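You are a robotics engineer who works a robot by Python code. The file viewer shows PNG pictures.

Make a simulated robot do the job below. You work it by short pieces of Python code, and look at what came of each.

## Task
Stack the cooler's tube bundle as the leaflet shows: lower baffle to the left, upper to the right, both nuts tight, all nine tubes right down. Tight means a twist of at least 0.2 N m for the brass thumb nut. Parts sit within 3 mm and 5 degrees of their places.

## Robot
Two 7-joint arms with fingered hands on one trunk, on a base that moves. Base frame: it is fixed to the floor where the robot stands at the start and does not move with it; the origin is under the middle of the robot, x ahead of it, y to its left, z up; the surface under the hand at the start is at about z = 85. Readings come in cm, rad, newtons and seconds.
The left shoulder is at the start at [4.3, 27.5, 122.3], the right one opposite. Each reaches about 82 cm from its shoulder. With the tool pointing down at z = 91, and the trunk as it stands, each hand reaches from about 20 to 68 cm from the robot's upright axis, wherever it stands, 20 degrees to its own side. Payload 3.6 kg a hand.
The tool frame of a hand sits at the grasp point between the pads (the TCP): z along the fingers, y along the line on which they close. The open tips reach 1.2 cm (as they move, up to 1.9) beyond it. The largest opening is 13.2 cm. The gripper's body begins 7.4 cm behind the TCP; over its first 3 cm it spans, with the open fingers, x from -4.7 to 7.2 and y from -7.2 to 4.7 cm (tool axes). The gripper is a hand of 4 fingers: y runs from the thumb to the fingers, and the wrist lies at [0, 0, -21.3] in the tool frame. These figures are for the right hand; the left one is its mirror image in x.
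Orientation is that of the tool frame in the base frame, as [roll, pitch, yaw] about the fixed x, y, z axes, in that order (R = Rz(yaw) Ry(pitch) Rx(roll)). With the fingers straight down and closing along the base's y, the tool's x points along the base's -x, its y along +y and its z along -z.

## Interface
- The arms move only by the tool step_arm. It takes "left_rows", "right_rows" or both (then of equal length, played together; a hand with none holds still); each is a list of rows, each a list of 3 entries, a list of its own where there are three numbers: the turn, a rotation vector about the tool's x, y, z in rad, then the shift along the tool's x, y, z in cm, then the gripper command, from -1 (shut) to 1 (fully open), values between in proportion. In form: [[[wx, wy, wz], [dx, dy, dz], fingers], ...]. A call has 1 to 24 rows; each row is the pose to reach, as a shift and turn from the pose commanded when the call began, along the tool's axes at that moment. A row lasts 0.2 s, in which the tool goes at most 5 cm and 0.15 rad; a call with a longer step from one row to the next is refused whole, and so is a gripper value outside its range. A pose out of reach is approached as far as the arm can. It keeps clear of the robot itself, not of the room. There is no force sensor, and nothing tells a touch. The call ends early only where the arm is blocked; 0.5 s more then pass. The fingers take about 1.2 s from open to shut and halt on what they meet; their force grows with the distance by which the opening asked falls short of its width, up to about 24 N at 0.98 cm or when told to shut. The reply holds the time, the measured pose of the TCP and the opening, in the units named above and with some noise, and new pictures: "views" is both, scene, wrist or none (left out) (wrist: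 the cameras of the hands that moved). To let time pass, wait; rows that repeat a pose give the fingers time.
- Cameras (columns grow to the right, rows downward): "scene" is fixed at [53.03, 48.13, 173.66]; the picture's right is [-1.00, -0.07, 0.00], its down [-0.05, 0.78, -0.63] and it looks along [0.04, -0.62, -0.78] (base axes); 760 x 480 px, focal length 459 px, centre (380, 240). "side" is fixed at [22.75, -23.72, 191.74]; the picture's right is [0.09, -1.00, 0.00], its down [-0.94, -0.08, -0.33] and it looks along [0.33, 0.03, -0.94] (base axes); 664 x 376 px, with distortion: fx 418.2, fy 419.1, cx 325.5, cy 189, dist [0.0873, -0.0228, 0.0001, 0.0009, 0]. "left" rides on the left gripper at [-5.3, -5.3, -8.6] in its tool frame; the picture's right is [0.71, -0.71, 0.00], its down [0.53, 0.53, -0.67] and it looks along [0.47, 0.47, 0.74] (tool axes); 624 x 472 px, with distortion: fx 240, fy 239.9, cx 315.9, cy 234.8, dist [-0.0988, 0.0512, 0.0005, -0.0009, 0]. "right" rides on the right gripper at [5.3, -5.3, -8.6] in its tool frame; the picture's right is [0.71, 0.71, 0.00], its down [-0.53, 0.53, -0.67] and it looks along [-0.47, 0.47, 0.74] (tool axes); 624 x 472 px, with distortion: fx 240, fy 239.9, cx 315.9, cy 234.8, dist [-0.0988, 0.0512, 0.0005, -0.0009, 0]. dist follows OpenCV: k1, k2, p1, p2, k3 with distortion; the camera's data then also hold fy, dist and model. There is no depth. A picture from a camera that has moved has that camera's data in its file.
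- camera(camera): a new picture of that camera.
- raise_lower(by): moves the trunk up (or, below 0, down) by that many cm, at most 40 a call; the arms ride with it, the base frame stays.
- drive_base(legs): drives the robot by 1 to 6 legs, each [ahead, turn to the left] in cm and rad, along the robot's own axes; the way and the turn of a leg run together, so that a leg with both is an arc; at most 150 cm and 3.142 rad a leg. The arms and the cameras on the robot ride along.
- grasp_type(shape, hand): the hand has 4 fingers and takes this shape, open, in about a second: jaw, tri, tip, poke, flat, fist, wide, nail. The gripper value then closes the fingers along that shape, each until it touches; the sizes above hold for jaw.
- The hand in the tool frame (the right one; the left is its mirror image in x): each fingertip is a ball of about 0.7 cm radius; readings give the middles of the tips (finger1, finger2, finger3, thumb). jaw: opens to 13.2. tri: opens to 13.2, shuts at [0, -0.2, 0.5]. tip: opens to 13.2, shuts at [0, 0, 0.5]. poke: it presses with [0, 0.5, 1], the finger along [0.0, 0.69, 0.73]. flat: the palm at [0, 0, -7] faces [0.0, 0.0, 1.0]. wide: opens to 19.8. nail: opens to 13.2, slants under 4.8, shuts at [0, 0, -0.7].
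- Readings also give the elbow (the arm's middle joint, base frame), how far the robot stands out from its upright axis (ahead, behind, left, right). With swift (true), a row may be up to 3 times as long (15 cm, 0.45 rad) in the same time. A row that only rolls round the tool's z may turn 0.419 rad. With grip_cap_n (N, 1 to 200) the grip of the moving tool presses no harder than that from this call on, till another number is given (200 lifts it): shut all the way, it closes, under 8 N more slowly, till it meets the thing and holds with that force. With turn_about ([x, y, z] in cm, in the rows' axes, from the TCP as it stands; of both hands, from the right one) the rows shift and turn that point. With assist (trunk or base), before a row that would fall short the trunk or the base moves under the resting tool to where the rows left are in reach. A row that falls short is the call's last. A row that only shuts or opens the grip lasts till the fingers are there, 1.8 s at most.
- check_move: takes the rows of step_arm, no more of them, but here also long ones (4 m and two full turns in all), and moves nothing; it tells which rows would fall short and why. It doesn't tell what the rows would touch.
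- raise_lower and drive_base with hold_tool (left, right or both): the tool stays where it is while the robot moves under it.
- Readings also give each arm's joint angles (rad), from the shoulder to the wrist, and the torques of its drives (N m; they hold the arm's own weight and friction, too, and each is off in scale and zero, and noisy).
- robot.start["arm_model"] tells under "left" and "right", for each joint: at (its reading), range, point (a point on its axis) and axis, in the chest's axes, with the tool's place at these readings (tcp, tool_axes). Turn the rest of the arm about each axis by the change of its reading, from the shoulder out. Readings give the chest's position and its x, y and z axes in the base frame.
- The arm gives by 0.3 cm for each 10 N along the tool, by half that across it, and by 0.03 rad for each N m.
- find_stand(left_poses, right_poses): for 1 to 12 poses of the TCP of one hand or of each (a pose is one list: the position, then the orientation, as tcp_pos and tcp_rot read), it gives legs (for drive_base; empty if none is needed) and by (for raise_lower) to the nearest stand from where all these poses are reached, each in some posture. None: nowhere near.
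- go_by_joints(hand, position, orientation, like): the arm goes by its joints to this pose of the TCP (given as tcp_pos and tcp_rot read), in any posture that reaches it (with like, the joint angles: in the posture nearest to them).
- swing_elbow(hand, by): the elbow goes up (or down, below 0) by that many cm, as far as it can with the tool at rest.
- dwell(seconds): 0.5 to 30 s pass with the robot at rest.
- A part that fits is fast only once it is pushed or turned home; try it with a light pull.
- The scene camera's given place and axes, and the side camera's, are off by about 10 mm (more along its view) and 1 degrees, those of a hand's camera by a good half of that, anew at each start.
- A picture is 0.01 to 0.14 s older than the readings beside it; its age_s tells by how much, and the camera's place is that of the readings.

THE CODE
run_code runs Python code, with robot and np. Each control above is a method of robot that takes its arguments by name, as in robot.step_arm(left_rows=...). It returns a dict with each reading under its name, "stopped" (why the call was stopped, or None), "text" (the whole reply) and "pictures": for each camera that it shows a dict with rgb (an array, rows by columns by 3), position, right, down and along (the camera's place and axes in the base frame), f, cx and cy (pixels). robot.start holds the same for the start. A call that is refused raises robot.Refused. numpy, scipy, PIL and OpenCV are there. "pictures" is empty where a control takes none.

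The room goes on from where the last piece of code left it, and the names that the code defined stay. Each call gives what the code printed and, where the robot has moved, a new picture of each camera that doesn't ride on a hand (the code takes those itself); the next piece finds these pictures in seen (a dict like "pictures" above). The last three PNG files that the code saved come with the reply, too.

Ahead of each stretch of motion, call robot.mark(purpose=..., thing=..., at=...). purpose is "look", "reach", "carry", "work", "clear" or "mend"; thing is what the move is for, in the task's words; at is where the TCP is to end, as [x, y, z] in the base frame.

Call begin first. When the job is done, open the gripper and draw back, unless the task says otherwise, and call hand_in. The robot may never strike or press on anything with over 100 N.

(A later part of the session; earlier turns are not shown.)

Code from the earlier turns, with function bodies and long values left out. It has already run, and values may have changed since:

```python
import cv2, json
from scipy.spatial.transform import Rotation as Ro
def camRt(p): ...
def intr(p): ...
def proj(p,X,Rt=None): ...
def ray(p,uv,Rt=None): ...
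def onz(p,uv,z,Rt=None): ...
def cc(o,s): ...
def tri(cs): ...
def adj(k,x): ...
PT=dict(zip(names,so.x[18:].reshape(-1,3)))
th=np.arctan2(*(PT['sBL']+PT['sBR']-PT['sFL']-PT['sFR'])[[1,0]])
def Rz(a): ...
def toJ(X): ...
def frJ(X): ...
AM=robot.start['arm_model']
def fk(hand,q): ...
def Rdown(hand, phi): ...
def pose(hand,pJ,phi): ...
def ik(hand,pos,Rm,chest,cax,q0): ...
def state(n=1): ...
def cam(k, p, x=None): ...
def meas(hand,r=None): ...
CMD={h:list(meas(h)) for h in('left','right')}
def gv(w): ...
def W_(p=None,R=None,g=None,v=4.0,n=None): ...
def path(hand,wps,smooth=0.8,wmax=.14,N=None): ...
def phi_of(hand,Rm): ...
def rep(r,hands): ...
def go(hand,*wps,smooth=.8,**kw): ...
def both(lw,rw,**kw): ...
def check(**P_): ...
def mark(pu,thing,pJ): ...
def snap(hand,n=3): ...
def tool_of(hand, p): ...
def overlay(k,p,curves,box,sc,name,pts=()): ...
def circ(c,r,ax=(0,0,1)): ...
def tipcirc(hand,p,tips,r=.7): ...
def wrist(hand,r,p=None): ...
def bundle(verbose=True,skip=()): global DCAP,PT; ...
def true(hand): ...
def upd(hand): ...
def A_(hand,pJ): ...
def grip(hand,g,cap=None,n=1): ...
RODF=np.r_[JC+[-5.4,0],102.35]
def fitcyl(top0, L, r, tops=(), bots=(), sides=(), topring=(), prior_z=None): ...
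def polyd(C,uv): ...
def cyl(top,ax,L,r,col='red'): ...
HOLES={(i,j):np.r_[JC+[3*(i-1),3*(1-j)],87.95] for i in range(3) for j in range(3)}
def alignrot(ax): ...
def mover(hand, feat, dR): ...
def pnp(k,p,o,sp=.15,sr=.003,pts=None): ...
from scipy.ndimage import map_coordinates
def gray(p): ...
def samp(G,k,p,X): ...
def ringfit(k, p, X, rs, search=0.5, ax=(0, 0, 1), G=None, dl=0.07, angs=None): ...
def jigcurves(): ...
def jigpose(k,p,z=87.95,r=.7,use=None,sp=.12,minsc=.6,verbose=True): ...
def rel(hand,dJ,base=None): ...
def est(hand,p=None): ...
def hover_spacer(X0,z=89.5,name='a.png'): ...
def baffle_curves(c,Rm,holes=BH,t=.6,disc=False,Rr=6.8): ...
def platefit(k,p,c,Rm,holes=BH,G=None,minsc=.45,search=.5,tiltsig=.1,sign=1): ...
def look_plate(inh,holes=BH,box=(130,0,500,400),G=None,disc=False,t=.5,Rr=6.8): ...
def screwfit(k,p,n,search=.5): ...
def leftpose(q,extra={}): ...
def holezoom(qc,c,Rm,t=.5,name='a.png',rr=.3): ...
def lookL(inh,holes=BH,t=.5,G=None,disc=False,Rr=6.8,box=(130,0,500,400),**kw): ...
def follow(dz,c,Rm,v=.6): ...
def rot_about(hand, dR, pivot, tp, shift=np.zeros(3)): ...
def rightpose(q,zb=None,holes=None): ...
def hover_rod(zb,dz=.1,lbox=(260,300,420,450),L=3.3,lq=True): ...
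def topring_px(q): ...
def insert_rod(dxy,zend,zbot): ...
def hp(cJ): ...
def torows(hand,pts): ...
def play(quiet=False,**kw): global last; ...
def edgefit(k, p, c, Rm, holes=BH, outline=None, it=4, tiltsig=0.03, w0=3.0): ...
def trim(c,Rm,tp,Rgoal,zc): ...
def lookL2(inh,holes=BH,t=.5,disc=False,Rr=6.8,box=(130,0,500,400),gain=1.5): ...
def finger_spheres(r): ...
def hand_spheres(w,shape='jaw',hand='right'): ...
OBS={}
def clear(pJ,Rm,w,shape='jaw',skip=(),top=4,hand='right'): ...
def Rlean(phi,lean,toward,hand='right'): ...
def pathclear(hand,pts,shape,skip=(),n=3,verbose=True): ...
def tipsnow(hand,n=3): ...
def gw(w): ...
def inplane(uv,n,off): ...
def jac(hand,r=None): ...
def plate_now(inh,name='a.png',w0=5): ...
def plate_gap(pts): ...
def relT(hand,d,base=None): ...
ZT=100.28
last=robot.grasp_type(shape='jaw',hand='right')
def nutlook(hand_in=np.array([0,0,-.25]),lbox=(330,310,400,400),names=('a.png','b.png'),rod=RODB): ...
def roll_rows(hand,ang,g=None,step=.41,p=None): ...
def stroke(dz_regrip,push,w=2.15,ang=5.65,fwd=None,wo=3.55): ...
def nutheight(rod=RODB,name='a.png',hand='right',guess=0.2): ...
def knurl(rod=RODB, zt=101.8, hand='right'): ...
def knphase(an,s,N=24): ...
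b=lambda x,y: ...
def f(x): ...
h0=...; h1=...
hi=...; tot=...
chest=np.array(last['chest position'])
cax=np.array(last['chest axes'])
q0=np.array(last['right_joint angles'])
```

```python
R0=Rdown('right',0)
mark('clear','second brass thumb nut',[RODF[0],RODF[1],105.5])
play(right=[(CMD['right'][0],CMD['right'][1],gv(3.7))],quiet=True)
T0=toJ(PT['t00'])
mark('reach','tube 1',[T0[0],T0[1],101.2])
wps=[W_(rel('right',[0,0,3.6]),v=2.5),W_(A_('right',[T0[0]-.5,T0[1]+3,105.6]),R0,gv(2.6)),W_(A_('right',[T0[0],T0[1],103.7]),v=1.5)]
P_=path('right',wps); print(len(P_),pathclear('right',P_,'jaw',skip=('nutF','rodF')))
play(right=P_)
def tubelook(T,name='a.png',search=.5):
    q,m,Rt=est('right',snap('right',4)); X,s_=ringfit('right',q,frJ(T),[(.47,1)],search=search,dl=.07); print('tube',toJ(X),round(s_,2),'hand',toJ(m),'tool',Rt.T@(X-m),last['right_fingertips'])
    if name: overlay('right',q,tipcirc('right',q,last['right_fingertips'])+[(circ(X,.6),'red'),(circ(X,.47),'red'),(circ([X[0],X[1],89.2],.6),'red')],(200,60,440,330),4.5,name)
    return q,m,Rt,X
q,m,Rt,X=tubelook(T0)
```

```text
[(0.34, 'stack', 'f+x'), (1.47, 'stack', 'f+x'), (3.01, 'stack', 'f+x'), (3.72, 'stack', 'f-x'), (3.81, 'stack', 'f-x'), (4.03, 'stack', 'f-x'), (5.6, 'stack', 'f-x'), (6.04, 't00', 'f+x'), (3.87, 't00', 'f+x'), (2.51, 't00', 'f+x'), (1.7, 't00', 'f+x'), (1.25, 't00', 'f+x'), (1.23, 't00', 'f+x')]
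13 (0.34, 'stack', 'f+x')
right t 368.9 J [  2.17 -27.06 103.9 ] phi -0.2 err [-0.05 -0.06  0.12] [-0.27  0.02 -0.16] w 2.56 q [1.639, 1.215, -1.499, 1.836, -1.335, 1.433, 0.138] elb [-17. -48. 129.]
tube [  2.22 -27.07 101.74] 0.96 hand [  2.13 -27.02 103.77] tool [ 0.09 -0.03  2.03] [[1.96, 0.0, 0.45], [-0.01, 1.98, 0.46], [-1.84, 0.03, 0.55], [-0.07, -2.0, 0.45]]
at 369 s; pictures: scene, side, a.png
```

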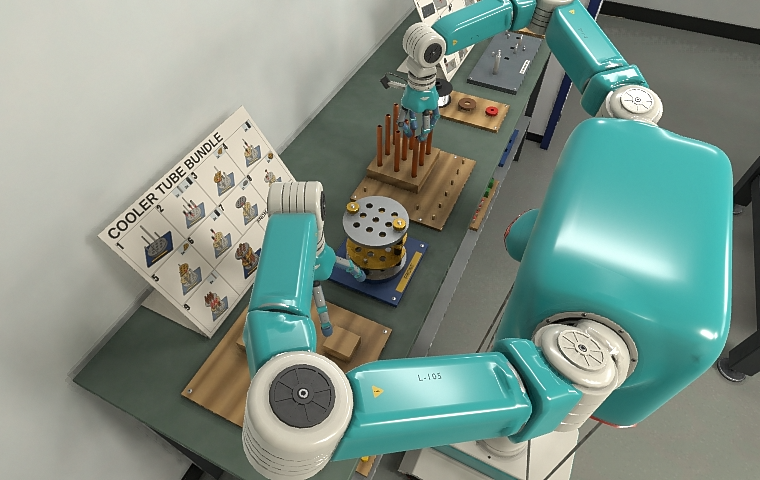

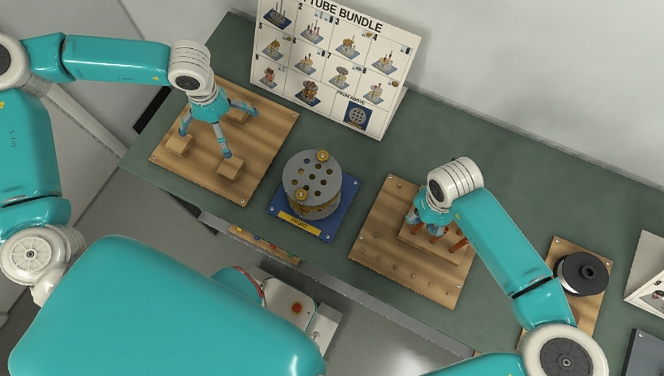

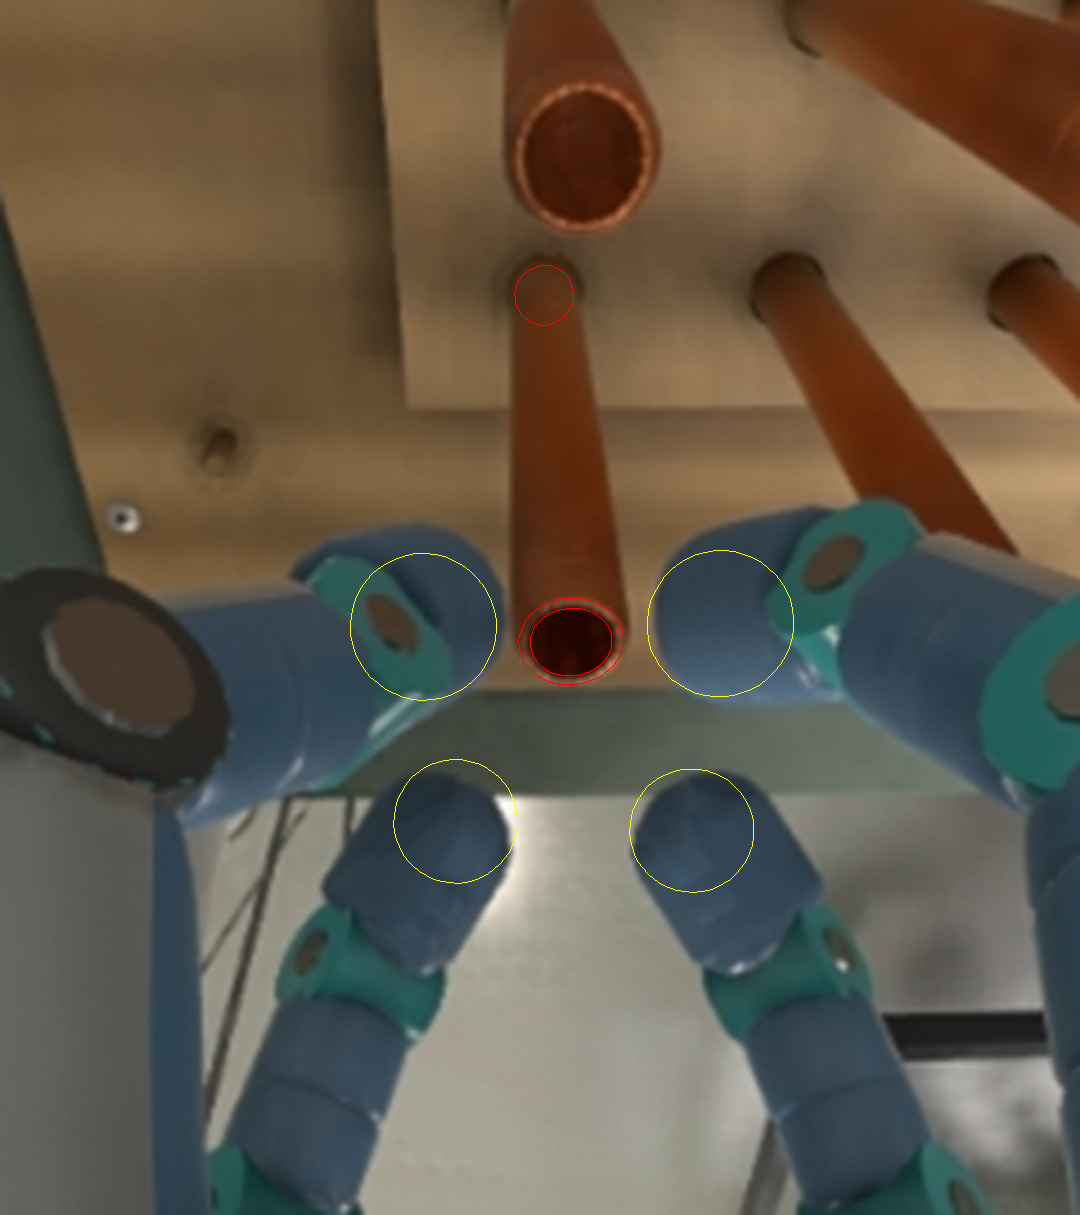

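```python
d=toJ(X)+[0,0,-.35]-toJ(m)
go('right',W_(rel('right',d),v=1.0),W_(g=gv(1.5),n=1),W_(g=gv(.75),n=2),smooth=.4)
q,m,Rt,X=tubelook(toJ(X))
```

```text
right t 371.1 J [  2.34 -27.05 101.34] phi -0.2 err [ 0.03  0.01 -0.06] [-0.27  0.02 -0.16] w 1.84 q [1.593, 1.201, -1.515, 1.84, -1.375, 1.389, 0.143] elb [-17. -48. 127.]
tube [  2.22 -27.11 101.74] 0.96 hand [  2.23 -27.09 101.29] tool [ 0.01  0.02 -0.45] [[1.04, -0.07, 0.31], [0.01, 0.82, 0.15], [-0.9, -0.04, 0.16], [0.01, -1.2, 0.21]]
at 371 s; pictures: scene, side, a.png
```

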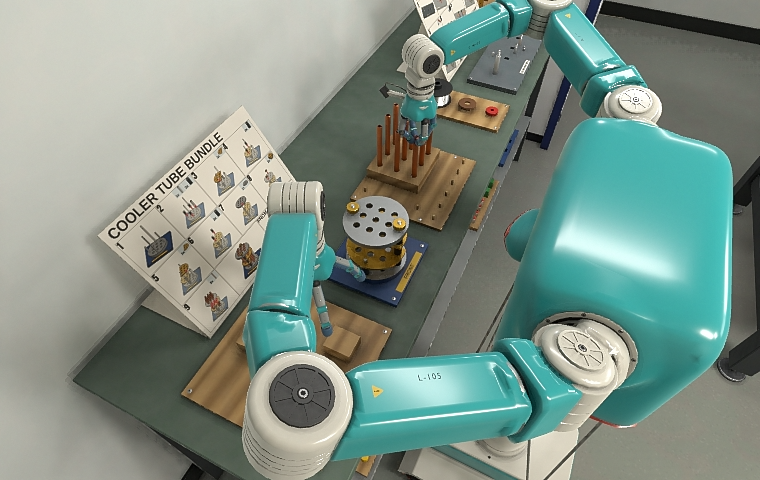

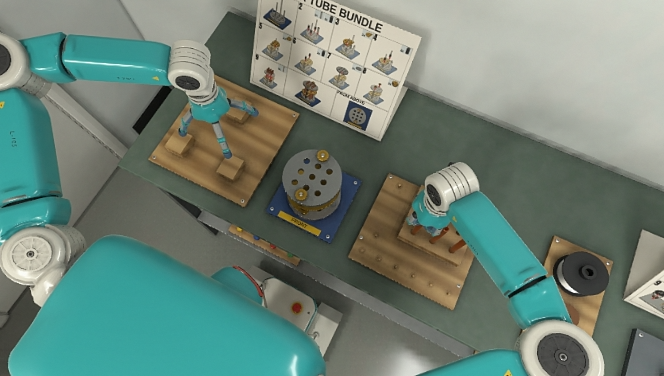

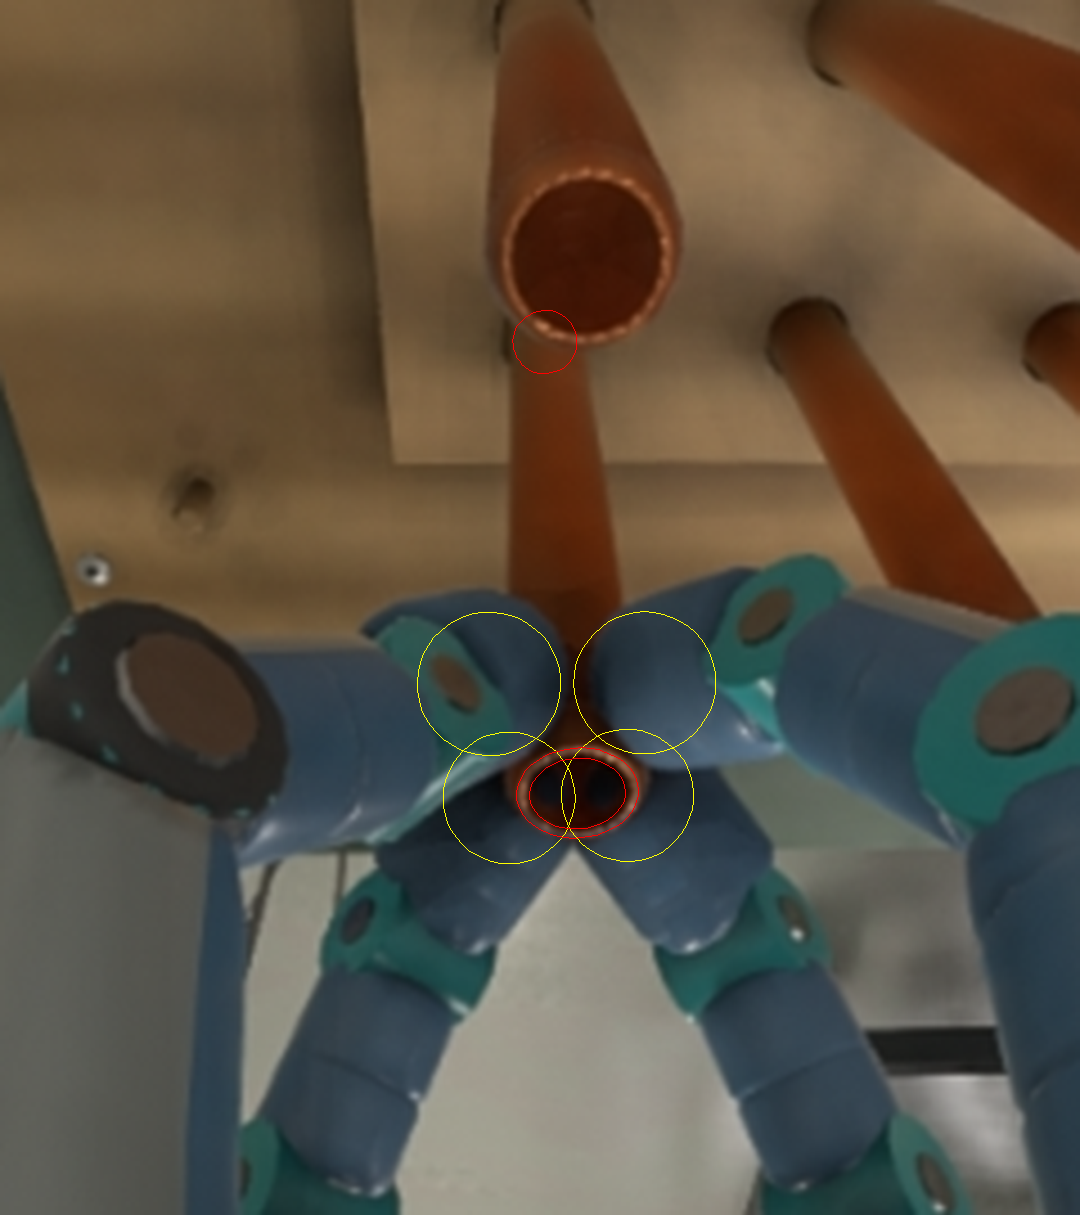

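```python
ij=(1,2); Hh=HOLES[ij]
mark('carry','tube 1 into the bundle',[Hh[0],Hh[1],101.6])
tin=Rt.T@(X-m)
wps=[W_(rel('right',[0,0,1.5]),v=1.2),W_(rel('right',[0,0,5]),v=2.5),W_(A_('right',[1.2,-14,117.2]),v=3.5),W_(A_('right',[Hh[0],Hh[1]-.5,117.2]),v=3),W_(A_('right',[Hh[0],Hh[1],116.3]),v=.8)]
go('right',*wps,smooth=1.0)
q,m,Rt=est('right',snap('right',5)); Lq=leftpose(est('left',snap('left',6))[0])
top,s_=ringfit('right',q,m+Rt@tin,[(.47,1)],search=.3); print('top',toJ(top),s_,Rt.T@(top-m))
cv_=[(circ(frJ([h[0],h[1],ZT]),.75),'lime') for h in HOLES.values()]+cyl(top,[0,0,1],15.5,.62)
overlay('right',q,cv_,(250,60,390,260),6,'a.png')
L2=dict(Lq); L2['rgb']=np.clip(Lq['rgb']*1.2,0,255).astype(np.uint8); overlay('left',L2,cv_,(250,300,390,440),8,'b.png')
```

```text
right t 374.6 J [  0.16  -2.82 116.44] phi -0.2 err [-0.04  0.2   0.06] [-0.27  0.02 -0.16] w 1.9 q [1.988, 0.623, -1.391, 1.477, -1.112, 1.614, 0.483] elb [-11. -29. 135.]
sFL 0.94 sBL 1.07 sFR 0.32 sBR 0.34 pnp shift [ 0.01 -0.01 -0.07] rot [ 0.01 -0.    0.  ] rms 0.0735
top [  0.12  -2.97 116.8 ] 0.969938946279098 [ 0.03  0.01 -0.45]
at 375 s; pictures: scene, side, a.png, b.png
```

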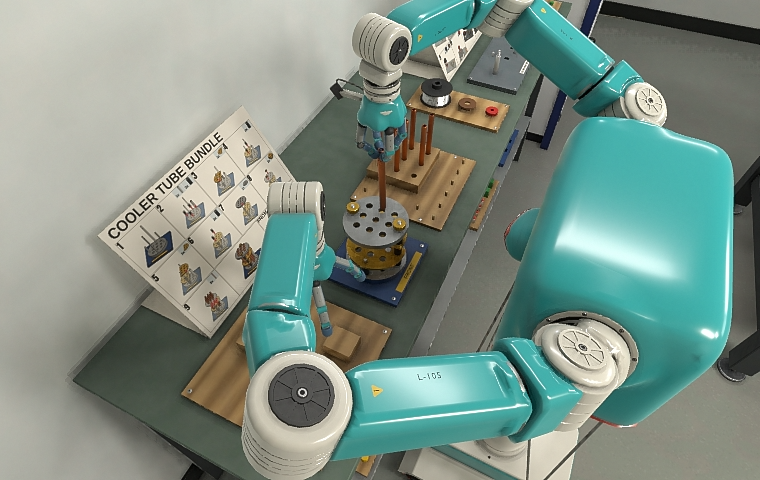

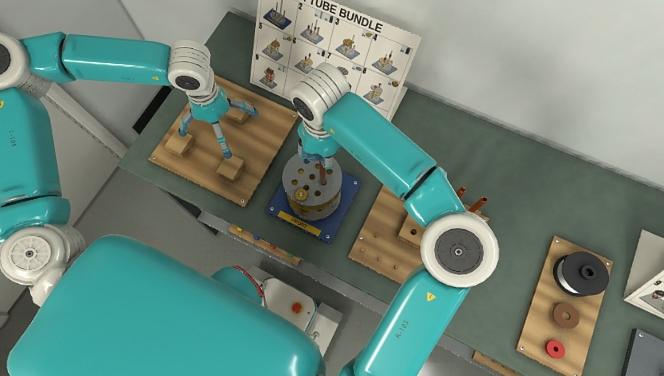

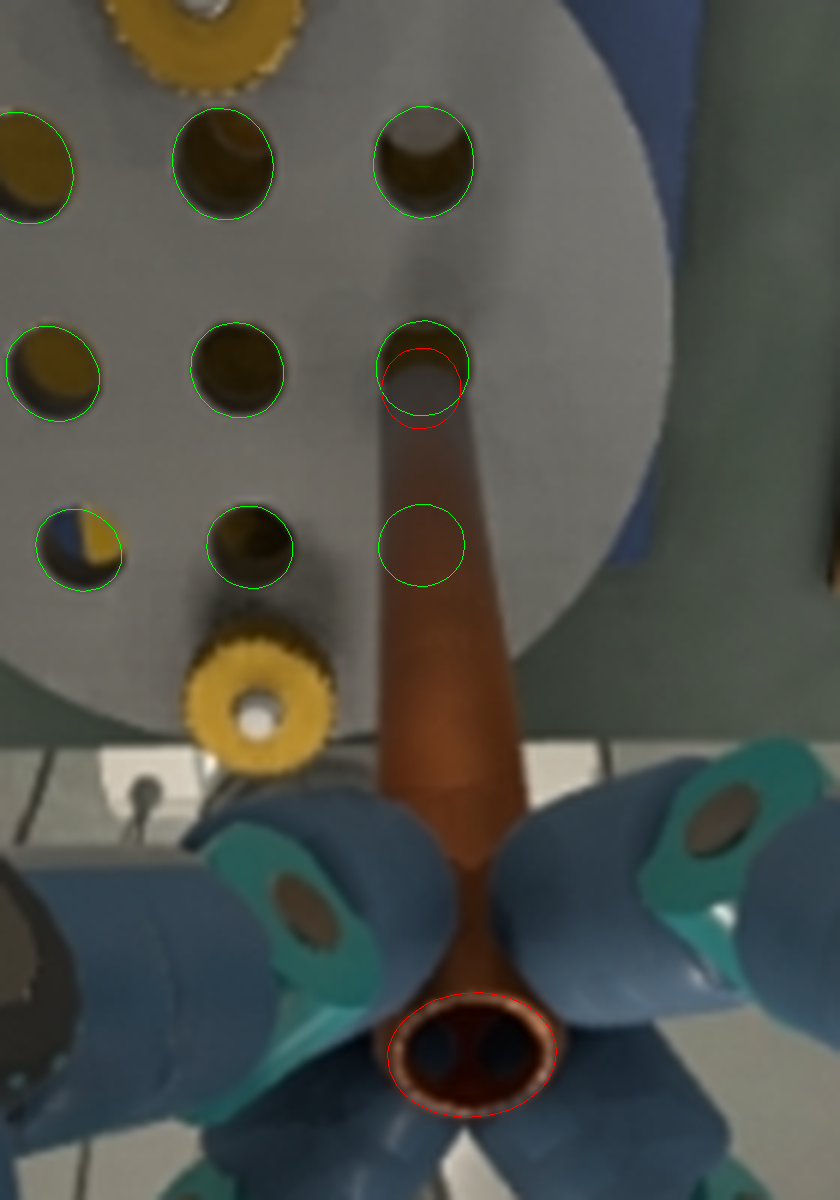

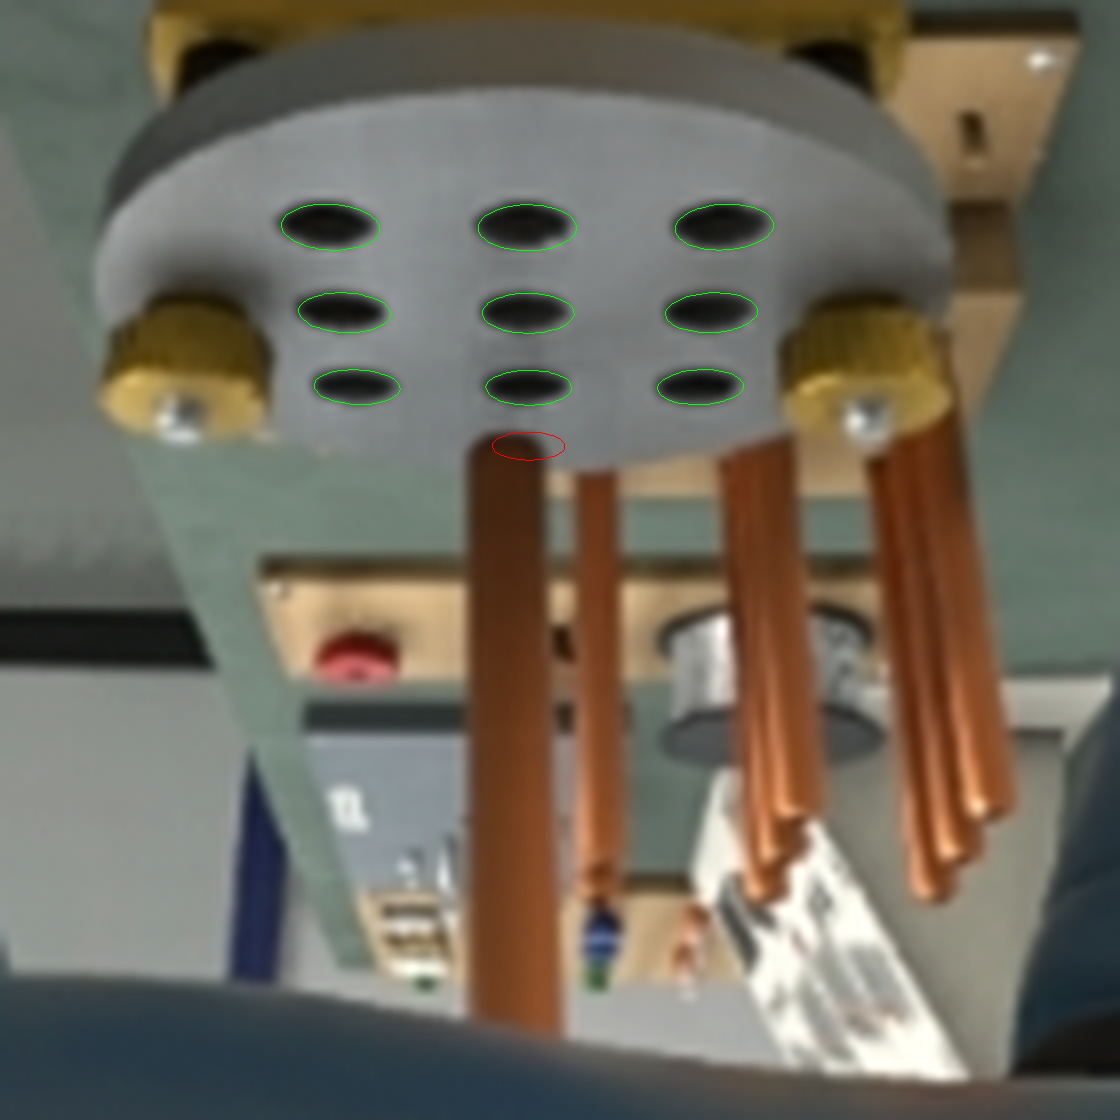

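```python
FILLED=set()
def holeshift(k,q,skip=(),z=None):
    # move the camera sideways so that the free holes of the top sheet fall on their places
    z=ZT if z is None else z; ds=[]
    I=np.log(gray(q)+12)
    for ij,h in HOLES.items():
        if ij in FILLED or ij in skip: continue
        X=frJ([h[0],h[1],z]); uv=proj(q,X,cam(k,q))[0]
        if not(12<uv[0]<612 and 12<uv[1]<460): continue
        Y,s_=ringfit(k,q,X,[(.75,1)],search=.4,dl=.12 if k=='right' else .2,G=I)
        if s_>.6: ds.append(Y-X)
    if not ds: return q,None
    d=np.median(ds,0); q2=dict(q); q2['position']=q['position']-d; return q2,(d@Rz(th)).round(2)[:2].tolist()+[len(ds)]
def tubefit(views,top,L=15.5,r=.65,rng=1.2,b0=None):
    Is=[np.log(cv2.GaussianBlur(p['rgb'].astype(np.float32),(0,0),.6)+15) for k,p,_ in views]
    def score(bs):
        out=np.zeros(len(bs)); B=np.c_[bs,np.zeros(len(bs))]; B[:,2]=top[2]-np.sqrt(L**2-((bs-top[:2])**2).sum(1)); ax=(top-B)/L
        for (k,p,ss),I in zip(views,Is):
            Rt_=cam(k,p); C=B[:,None]+ax[:,None]*ss[None,:,None]; n=np.cross(ax[:,None],C-Rt_[1]); n/=np.linalg.norm(n,axis=2)[...,None]
            px=np.linalg.norm(C-Rt_[1],axis=2)[...,None]/240*.8
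            for sg in(1,-1):
                v=[]
                for o in(1,-1):
                    uv=proj(p,(C+sg*n*(r+o*px)).reshape(-1,3),Rt_); v.append(np.stack([map_coordinates(I[...,c],[uv[:,1],uv[:,0]],order=1,mode='nearest') for c in range(3)],1))
                df=v[0]-v[1]; g=np.linalg.norm(df,axis=1)*.35+np.maximum(df[:,2]-df[:,0],0)
                out+=np.tanh(g/.6).reshape(len(bs),-1).mean(1)
        return out
    best=top[:2].copy() if b0 is None else b0[:2].copy()
    for w,n in((rng,25),(.12,13),(.025,7)):
        g=np.linspace(-w,w,n); bs=best+np.array(np.meshgrid(g,g)).reshape(2,-1).T; s_=score(bs); best=bs[s_.argmax()]
    return np.r_[best,top[2]-np.sqrt(L**2-((best-top[:2])**2).sum())],s_.max()
def sil(k,p,top,bot,r=.65):
    ax=(top-bot)/np.linalg.norm(top-bot); C=bot+np.linspace(0,1,12)[:,None]*(top-bot); n=np.cross(ax,C-cam(k,p)[1]); n/=np.linalg.norm(n,axis=1)[:,None]
    return [(C+r*n,'red'),(C-r*n,'red'),(circ(bot,.55,ax),'red')]
def tubemeasure(ij,tin,names=('a.png','b.png')):
    q,m,Rt=est('right',snap('right',4)); q,dr=holeshift('right',q,skip=[(i,ij[1]) for i in range(ij[0]+1)]); tp,Rt=tool_of('right',q)
    Lq=est('left',snap('left',4))[0]; Lq=dict(Lq); Lq['position']=LPOS.copy(); Lq.update(LAX)
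    top,s_=ringfit('right',q,tp+Rt@tin,[(.47,1)],search=.3)
    bot,sc=tubefit([('right',q,np.linspace(.6,11,30)),('left',Lq,np.linspace(.5,7,22))],top)
    h=HOLES[ij]; print('shift',dr,'top',toJ(top),round(s_,2),'bot',toJ(bot),'score %.2f'%sc,'off',(toJ(bot)-h)[:2].round(2),'in',(Rt.T@(top-tp)).round(2))
    if names:
        cv_=[(circ(frJ([h[0],h[1],ZT]),.75),'lime') for h in HOLES.values()]
        overlay('right',q,cv_+sil('right',q,top,bot),(270,80,370,260),5,names[0])
        L2=dict(Lq); L2['rgb']=np.clip(Lq['rgb']*1.2,0,255).astype(np.uint8); overlay('left',L2,cv_+sil('left',Lq,top,bot),(270,310,360,430),7.5,names[1])
    return q,tp,top,bot
Lq2,dl_=holeshift('left',Lq); print(dl_)
LPOS=Lq2['position'].copy(); LAX={k:Lq2[k].copy() for k in('right','down','along')}
q,tp,top,bot=tubemeasure(ij,tin)
```

```text
[-0.07, 0.08, 9]
shift [0.02, -0.04, 7] top [  0.1   -2.93 116.8 ] 0.97 bot [ -0.16  -2.97 101.31] score 2.73 off [-0.28  0.05] in [ 0.03  0.01 -0.45]
at 375 s; pictures: a.png, b.png
```

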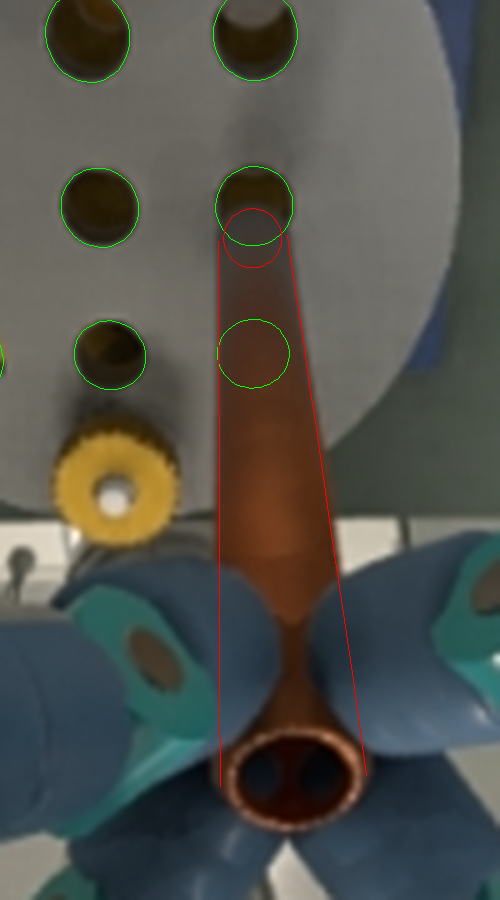

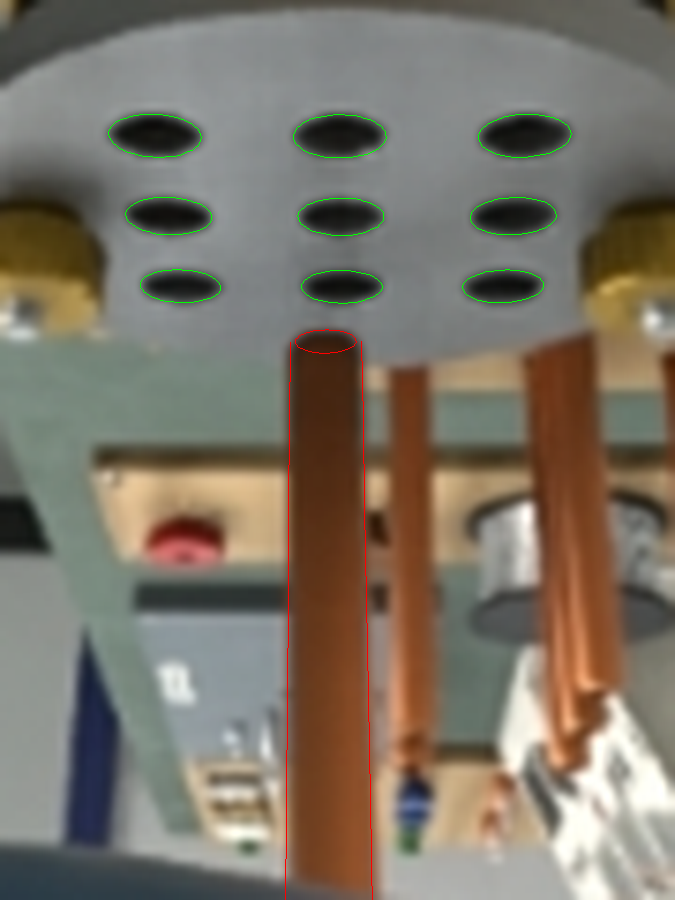

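```python
import inspect
print(OBS)
print(last.keys())
q,tp,top,bot=tubemeasure(ij,tin)
```

```text
{'t00': ('cyl', np.float64(2.1460049607664953), np.float64(-27.00374884982169), 0.62, 86, 101.8), 't01': ('cyl', np.float64(2.1881247053746495), np.float64(-31.992706269456367), 0.62, 86, 101.8), 't02': ('cyl', np.float64(2.209501378778009), np.float64(-36.9967649254897), 0.62, 86, 101.8), 't10': ('cyl', np.float64(7.19373383315343), np.float64(-26.980601851820754), 0.62, 86, 101.8), 't11': ('cyl', np.float64(7.197112977654643), np.float64(-31.977974848819716), 0.62, 86, 101.8), 't12': ('cyl', np.float64(7.176942928055373), np.float64(-36.995846489758605), 0.62, 86, 101.8), 't20': ('cyl', np.float64(12.15673275806156), np.float64(-26.999150838069294), 0.62, 86, 101.8), 't21': ('cyl', np.float64(12.179925340374576), np.float64(-31.981432980112896), 0.62, 86, 101.8), 't22': ('cyl', np.float64(12.220944498656628), np.float64(-36.98581539658488), 0.62, 86, 101.8), 'block': ('box', -0.35, 14.8, -40.0, -24.08, 85, 89.2), 'tray': ('box', -9.9, 15.4, -43.3, -14.8, 85, 86.15), 'table': ('box', -16.3, 60, -100, 100, 80, 85.1), 'peg0': ('cyl', -7.55, -17.8, 0.32, 86, 87.6), 'peg1': ('cyl', -7.55, -22.3, 0.32, 86, 87.6), 'peg2': ('cyl', -7.55, -26.9, 0.32, 86, 87.6), 'peg3': ('cyl', -7.55, -31.5, 0.32, 86, 87.6), 'peg4': ('cyl', -7.55, -36.1, 0.32, 86, 87.6), 'peg5': ('cyl', -7.55, -40.6, 0.32, 86, 87.6), 'pegL': ('cyl', -1.4, -19.1, 0.32, 86, 87.6), 'pegM': ('cyl', 12.68, -18.97, 0.32, 86, 87.6), 'rodB': ('cyl', np.float64(5.5200000000000005), np.float64(-0.02), 0.4, 88, 102.4), 'rodF': ('cyl', np.float64(-5.28), np.float64(-0.02), 0.4, 88, 102.4), 'pinR': ('cyl', np.float64(0.12), np.float64(-5.42), 0.4, 88, 96.55), 'stack': ('cyl', np.float64(0.12), np.float64(-0.02), 7.0, 85, 100.28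), 'spF': ('cyl', np.float64(-5.28), np.float64(-0.02), 0.9, 95.7, 99.05), 'spB': ('cyl', np.float64(5.5200000000000005), np.float64(-0.02), 0.9, 95.7, 99.05), 'nutB': ('cyl', np.float64(5.5200000000000005), np.float64(-0.02), 1.4, 100.2, 101.9), 'nutF': ('cyl', np.float64(-5.28), np.float64(-0.02), 1.4, 100.2, 101.9)}
dict_keys(['stopped', 'text', 'time', 'left_tcp_pos', 'left_tcp_rot', 'left_gripper_width', 'left_shape', 'left_fingertips', 'left_joint angles', 'left_joint torques', 'left_elbow', 'right_tcp_pos', 'right_tcp_rot', 'right_gripper_width', 'right_shape', 'right_fingertips', 'right_joint angles', 'right_joint torques', 'right_elbow', "right joints allow a turn about the tool's z of", 'trunk travel left (down, up)', 'robot x, y, heading', 'stands out', 'chest position', 'chest axes', 'pictures'])
shift [0.02, -0.04, 7] top [  0.1   -2.93 116.8 ] 0.97 bot [ -0.17  -2.96 101.31] score 2.72 off [-0.29  0.06] in [ 0.03  0.01 -0.45]
at 375 s; pictures: a.png, b.png
```

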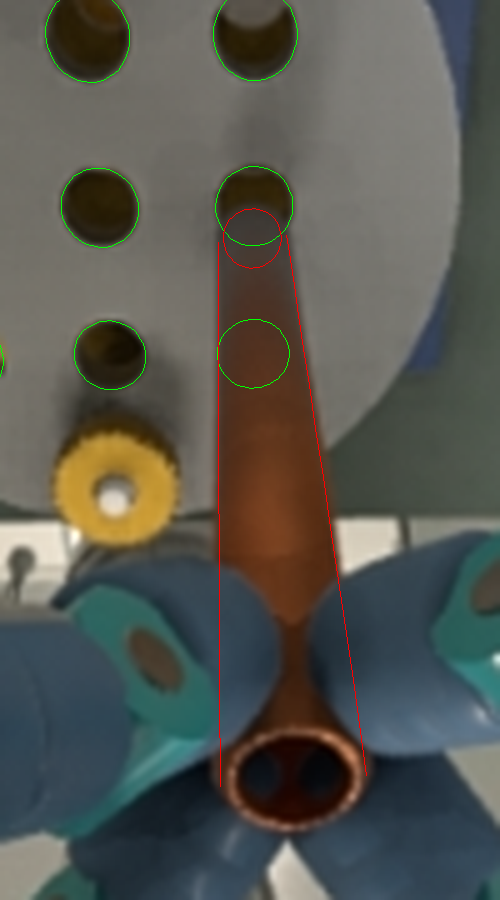

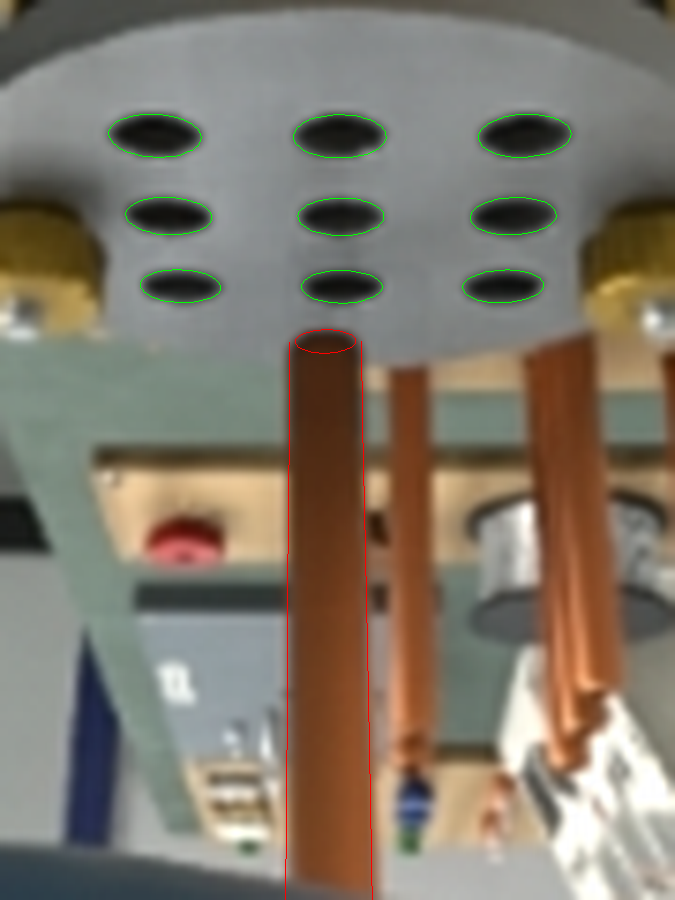

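```python
h=HOLES[ij]; ax=(top-bot)/np.linalg.norm(top-bot)
tgt=frJ([h[0],h[1],116.1])
p_,R_=rot_about('right',alignrot(ax),top,tp,shift=tgt-top)
mark('carry','tube 1 into the bundle',[h[0],h[1],101.7])
go('right',W_(p_,R_,v=.6))
q,tp,top,bot=tubemeasure(ij,tin)
print(last['right_joint torques'])
```

```text
right t 375.7 J [  0.2   -3.05 115.71] phi -0.1 err [-0.02  0.05  0.03] [ 0.02  0.49 -0.1 ] w 1.89 q [1.976, 0.635, -1.395, 1.508, -1.129, 1.59, 0.494] elb [-11. -30. 135.]
shift [0.01, -0.0, 7] top [  0.14  -3.14 116.07] 0.97 bot [  0.01  -3.09 100.57] score 2.68 off [-0.11 -0.07] in [ 0.03  0.01 -0.45]
[14.24, 4.39, 5.11, -2.53, 0.05, 0.02, 0.0]
at 376 s; pictures: scene, side, a.png, b.png
```

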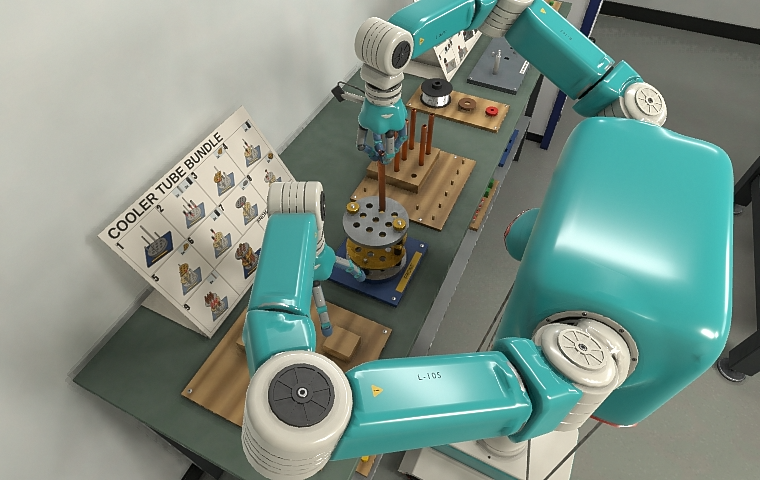

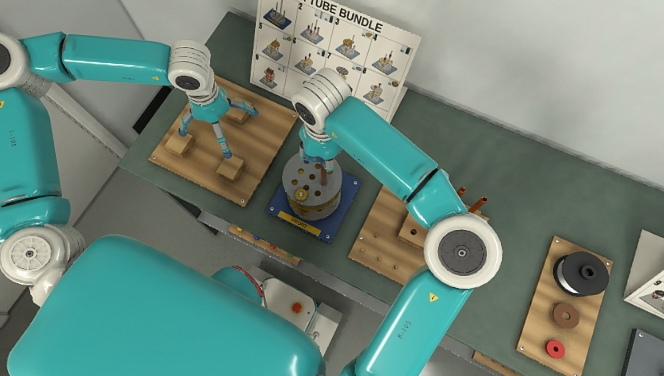

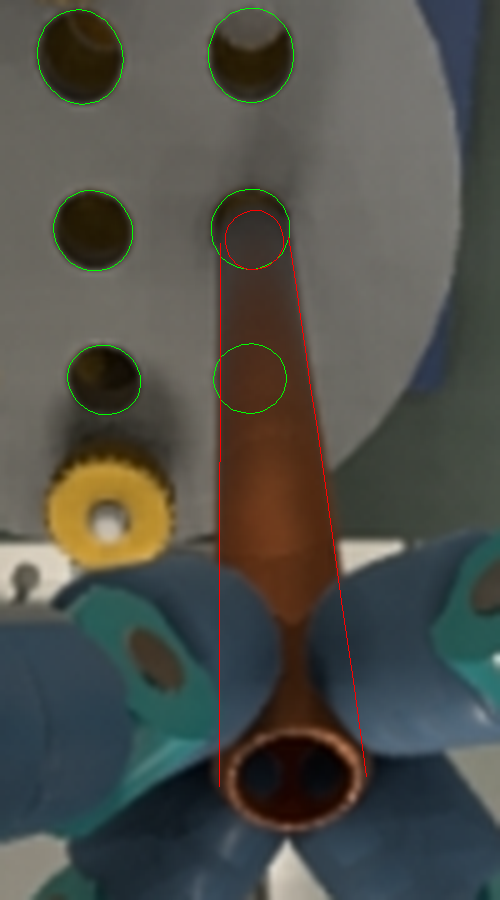

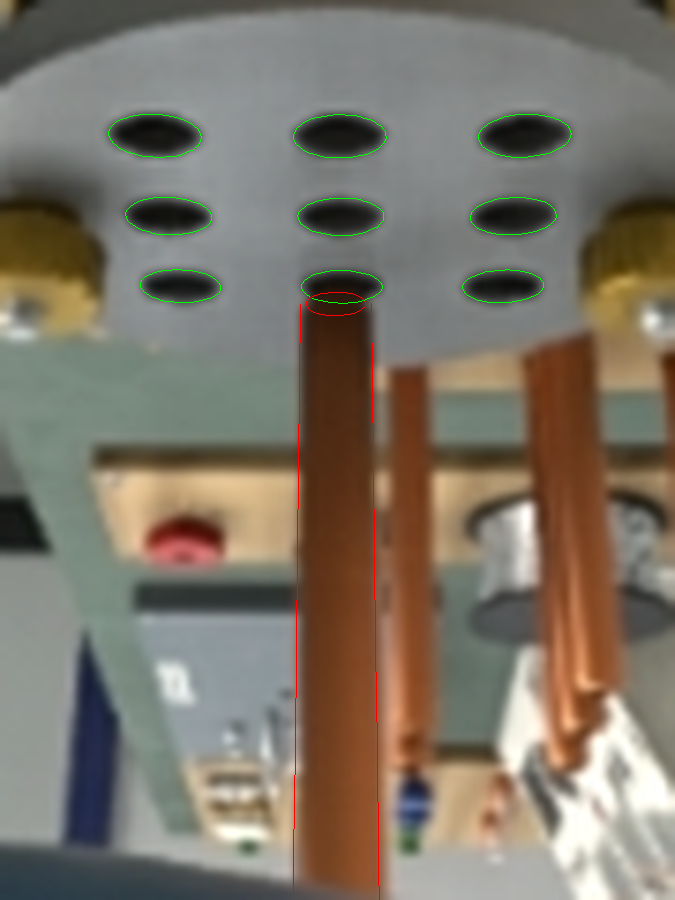

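```python
def instate(ij,tin,pr=True):
    q,m,Rt=est('right',snap('right',3)); q,dr=holeshift('right',q,skip=[(i,ij[1]) for i in range(ij[0]+1)]+[ij]); tp,Rt=tool_of('right',q)
    top,s_=ringfit('right',q,tp+Rt@tin,[(.47,1)],search=.3)
    e=(meas('right')[0]-CMD['right'][0])@Rz(th); Jv,Jw=jac('right'); tq=np.array(last['right_joint torques'])
    if pr: print(' top',toJ(top).round(2),'off',(toJ(top)-HOLES[ij])[:2].round(2),'s %.2f'%s_,'in',(Rt.T@(top-tp)).round(2),'shift',dr,'err',e.round(2),'tq',tq)
    return q,tp,top,e
go('right',W_(rel('right',[.05,.08,-.2]),v=.5),W_(rel('right',[.05,.08,-1.8]),v=.5),smooth=.5)
q,tp,top,e=instate(ij,tin)
q,tp,top,bot=tubemeasure(ij,tin)
```

```text
right t 377.2 J [  0.19  -2.91 114.02] phi -0.1 err [-0.09  0.12  0.14] [ 0.02  0.49 -0.1 ] w 1.89 q [1.95, 0.63, -1.408, 1.531, -1.152, 1.559, 0.508] elb [-10. -30. 134.]
 top [  0.16  -3.   114.29] off [0.04 0.02] s 0.98 in [ 0.02  0.01 -0.45] shift [-0.01, -0.01, 7] err [-0.09  0.12  0.14] tq [13.65  4.44  5.05 -2.38 -0.03  0.02 -0.02]
shift [-0.01, -0.01, 7] top [  0.16  -3.   114.29] 0.98 bot [ 0.16 -3.04 98.79] score 2.35 off [ 0.04 -0.02] in [ 0.02  0.01 -0.45]
at 377 s; pictures: scene, side, a.png, b.png
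```

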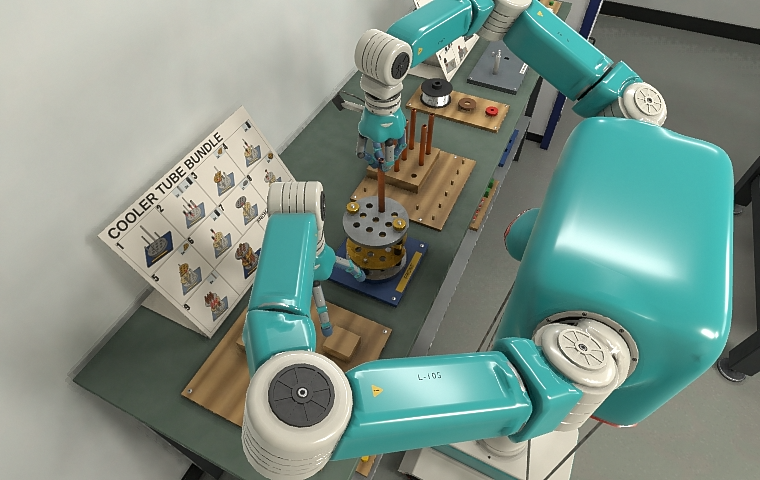

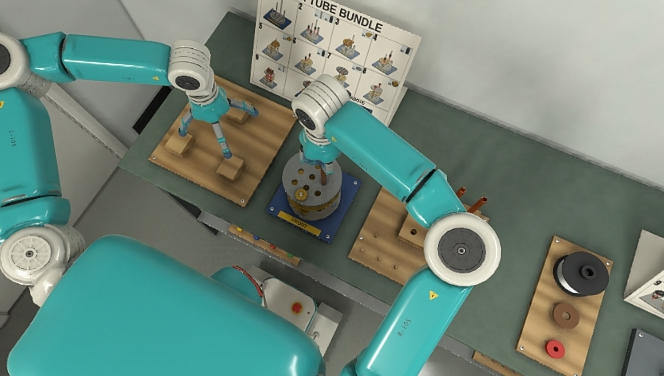

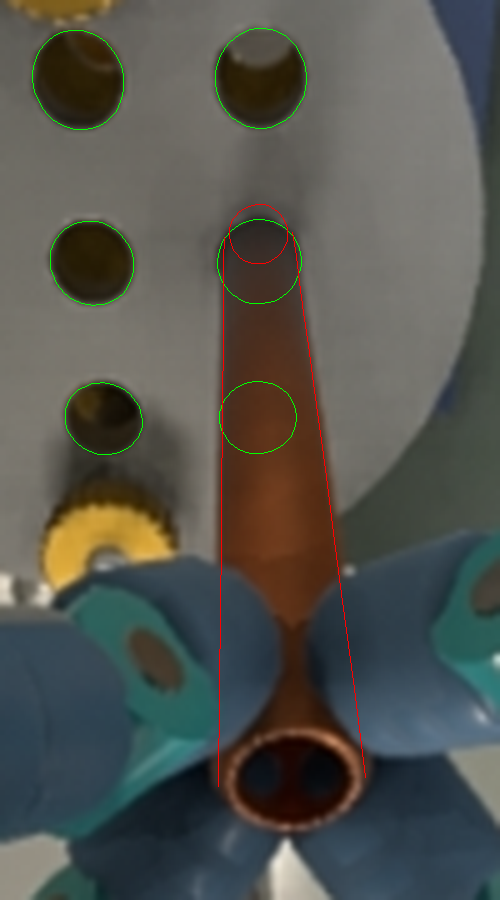

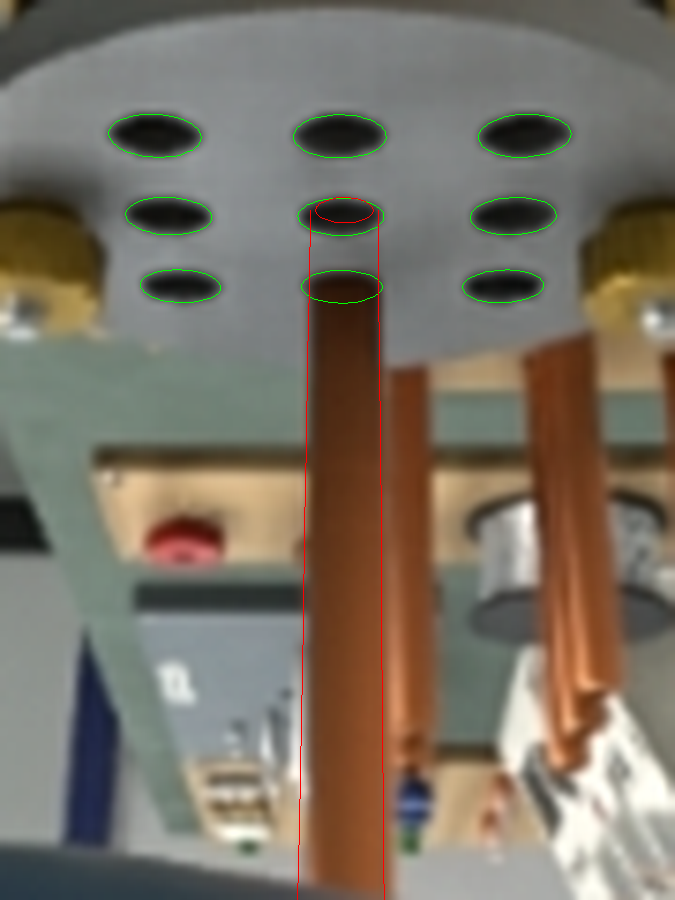

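```python
go('right',W_(rel('right',[0,0,-2.7]),v=1.5),W_(rel('right',[0,0,-4.1]),v=.6),smooth=.5)
q,tp,top,e=instate(ij,tin)
```

```text
right t 378.9 J [  0.24  -3.08 109.8 ] phi 0.0 err [-0.04 -0.06  0.02] [0.14 0.13 0.02] w 1.91 q [1.89, 0.623, -1.442, 1.593, -1.215, 1.484, 0.541] elb [-10. -30. 132.]
 top [  0.16  -3.05 110.18] off [ 0.04 -0.03] s 0.96 in [ 0.01  0.01 -0.45] shift [-0.01, -0.03, 7] err [-0.04 -0.06  0.02] tq [13.91  5.19  5.12 -2.43 -0.14 -0.05 -0.03]
at 379 s; pictures: scene, side
```

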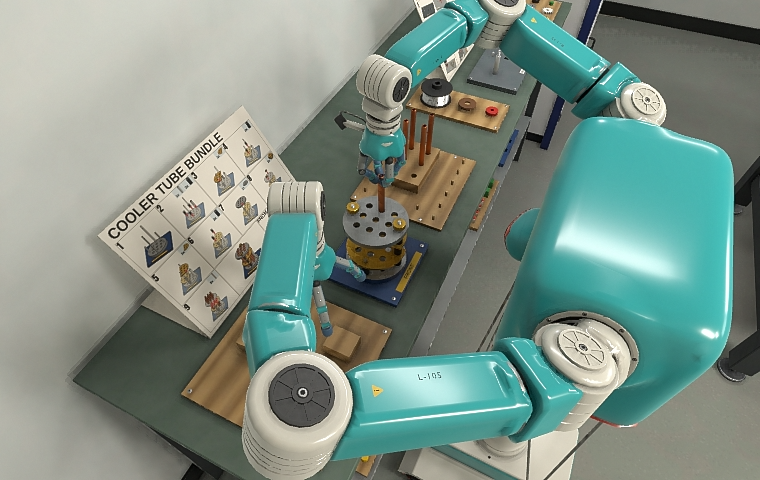

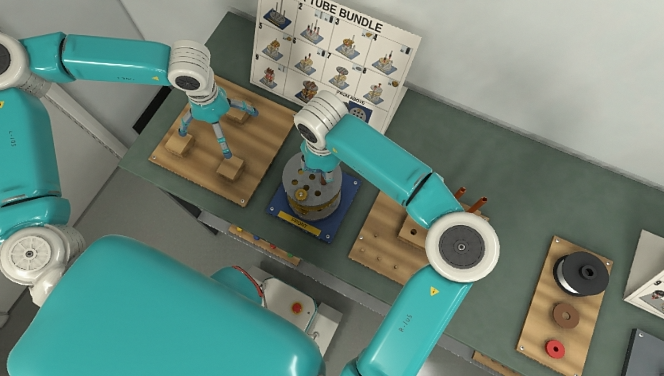

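```python
go('right',W_(rel('right',[0,0,-6.35]),v=1.6),smooth=.6)
q,tp,top,e=instate(ij,tin)
cv_=[(circ(frJ([h_[0],h_[1],ZT]),.75),'lime') for h_ in HOLES.values()]
overlay('right',q,cv_+[(circ(top,.47),'red')],(160,20,480,340),3,'a.png')
print(clear(toJ(tp)+[0,0,-1.8],CMD['right'][1],1.9,skip=('t00',)))
```

```text
right t 380.6 J [  0.14  -2.83 103.56] phi 0.0 err [-0.13  0.2   0.13] [0.1  0.09 0.02] w 1.91 q [1.799, 0.59, -1.501, 1.637, -1.314, 1.384, 0.581] elb [ -9. -30. 129.]
 top [  0.07  -2.91 103.92] off [-0.05  0.11] s 0.96 in [ 0.    0.02 -0.45] shift [0.04, -0.05, 5] err [-0.13  0.2   0.13] tq [13.64  4.81  4.83 -2.47 -0.63 -0.27 -0.02]
[(0.22, 'stack', 'f+y'), (1.23, 'nutF', 'f-x'), (1.36, 'nutB', 'f-y'), (1.88, 'rodF', 'f-x')]
at 381 s; pictures: scene, side, a.png
```

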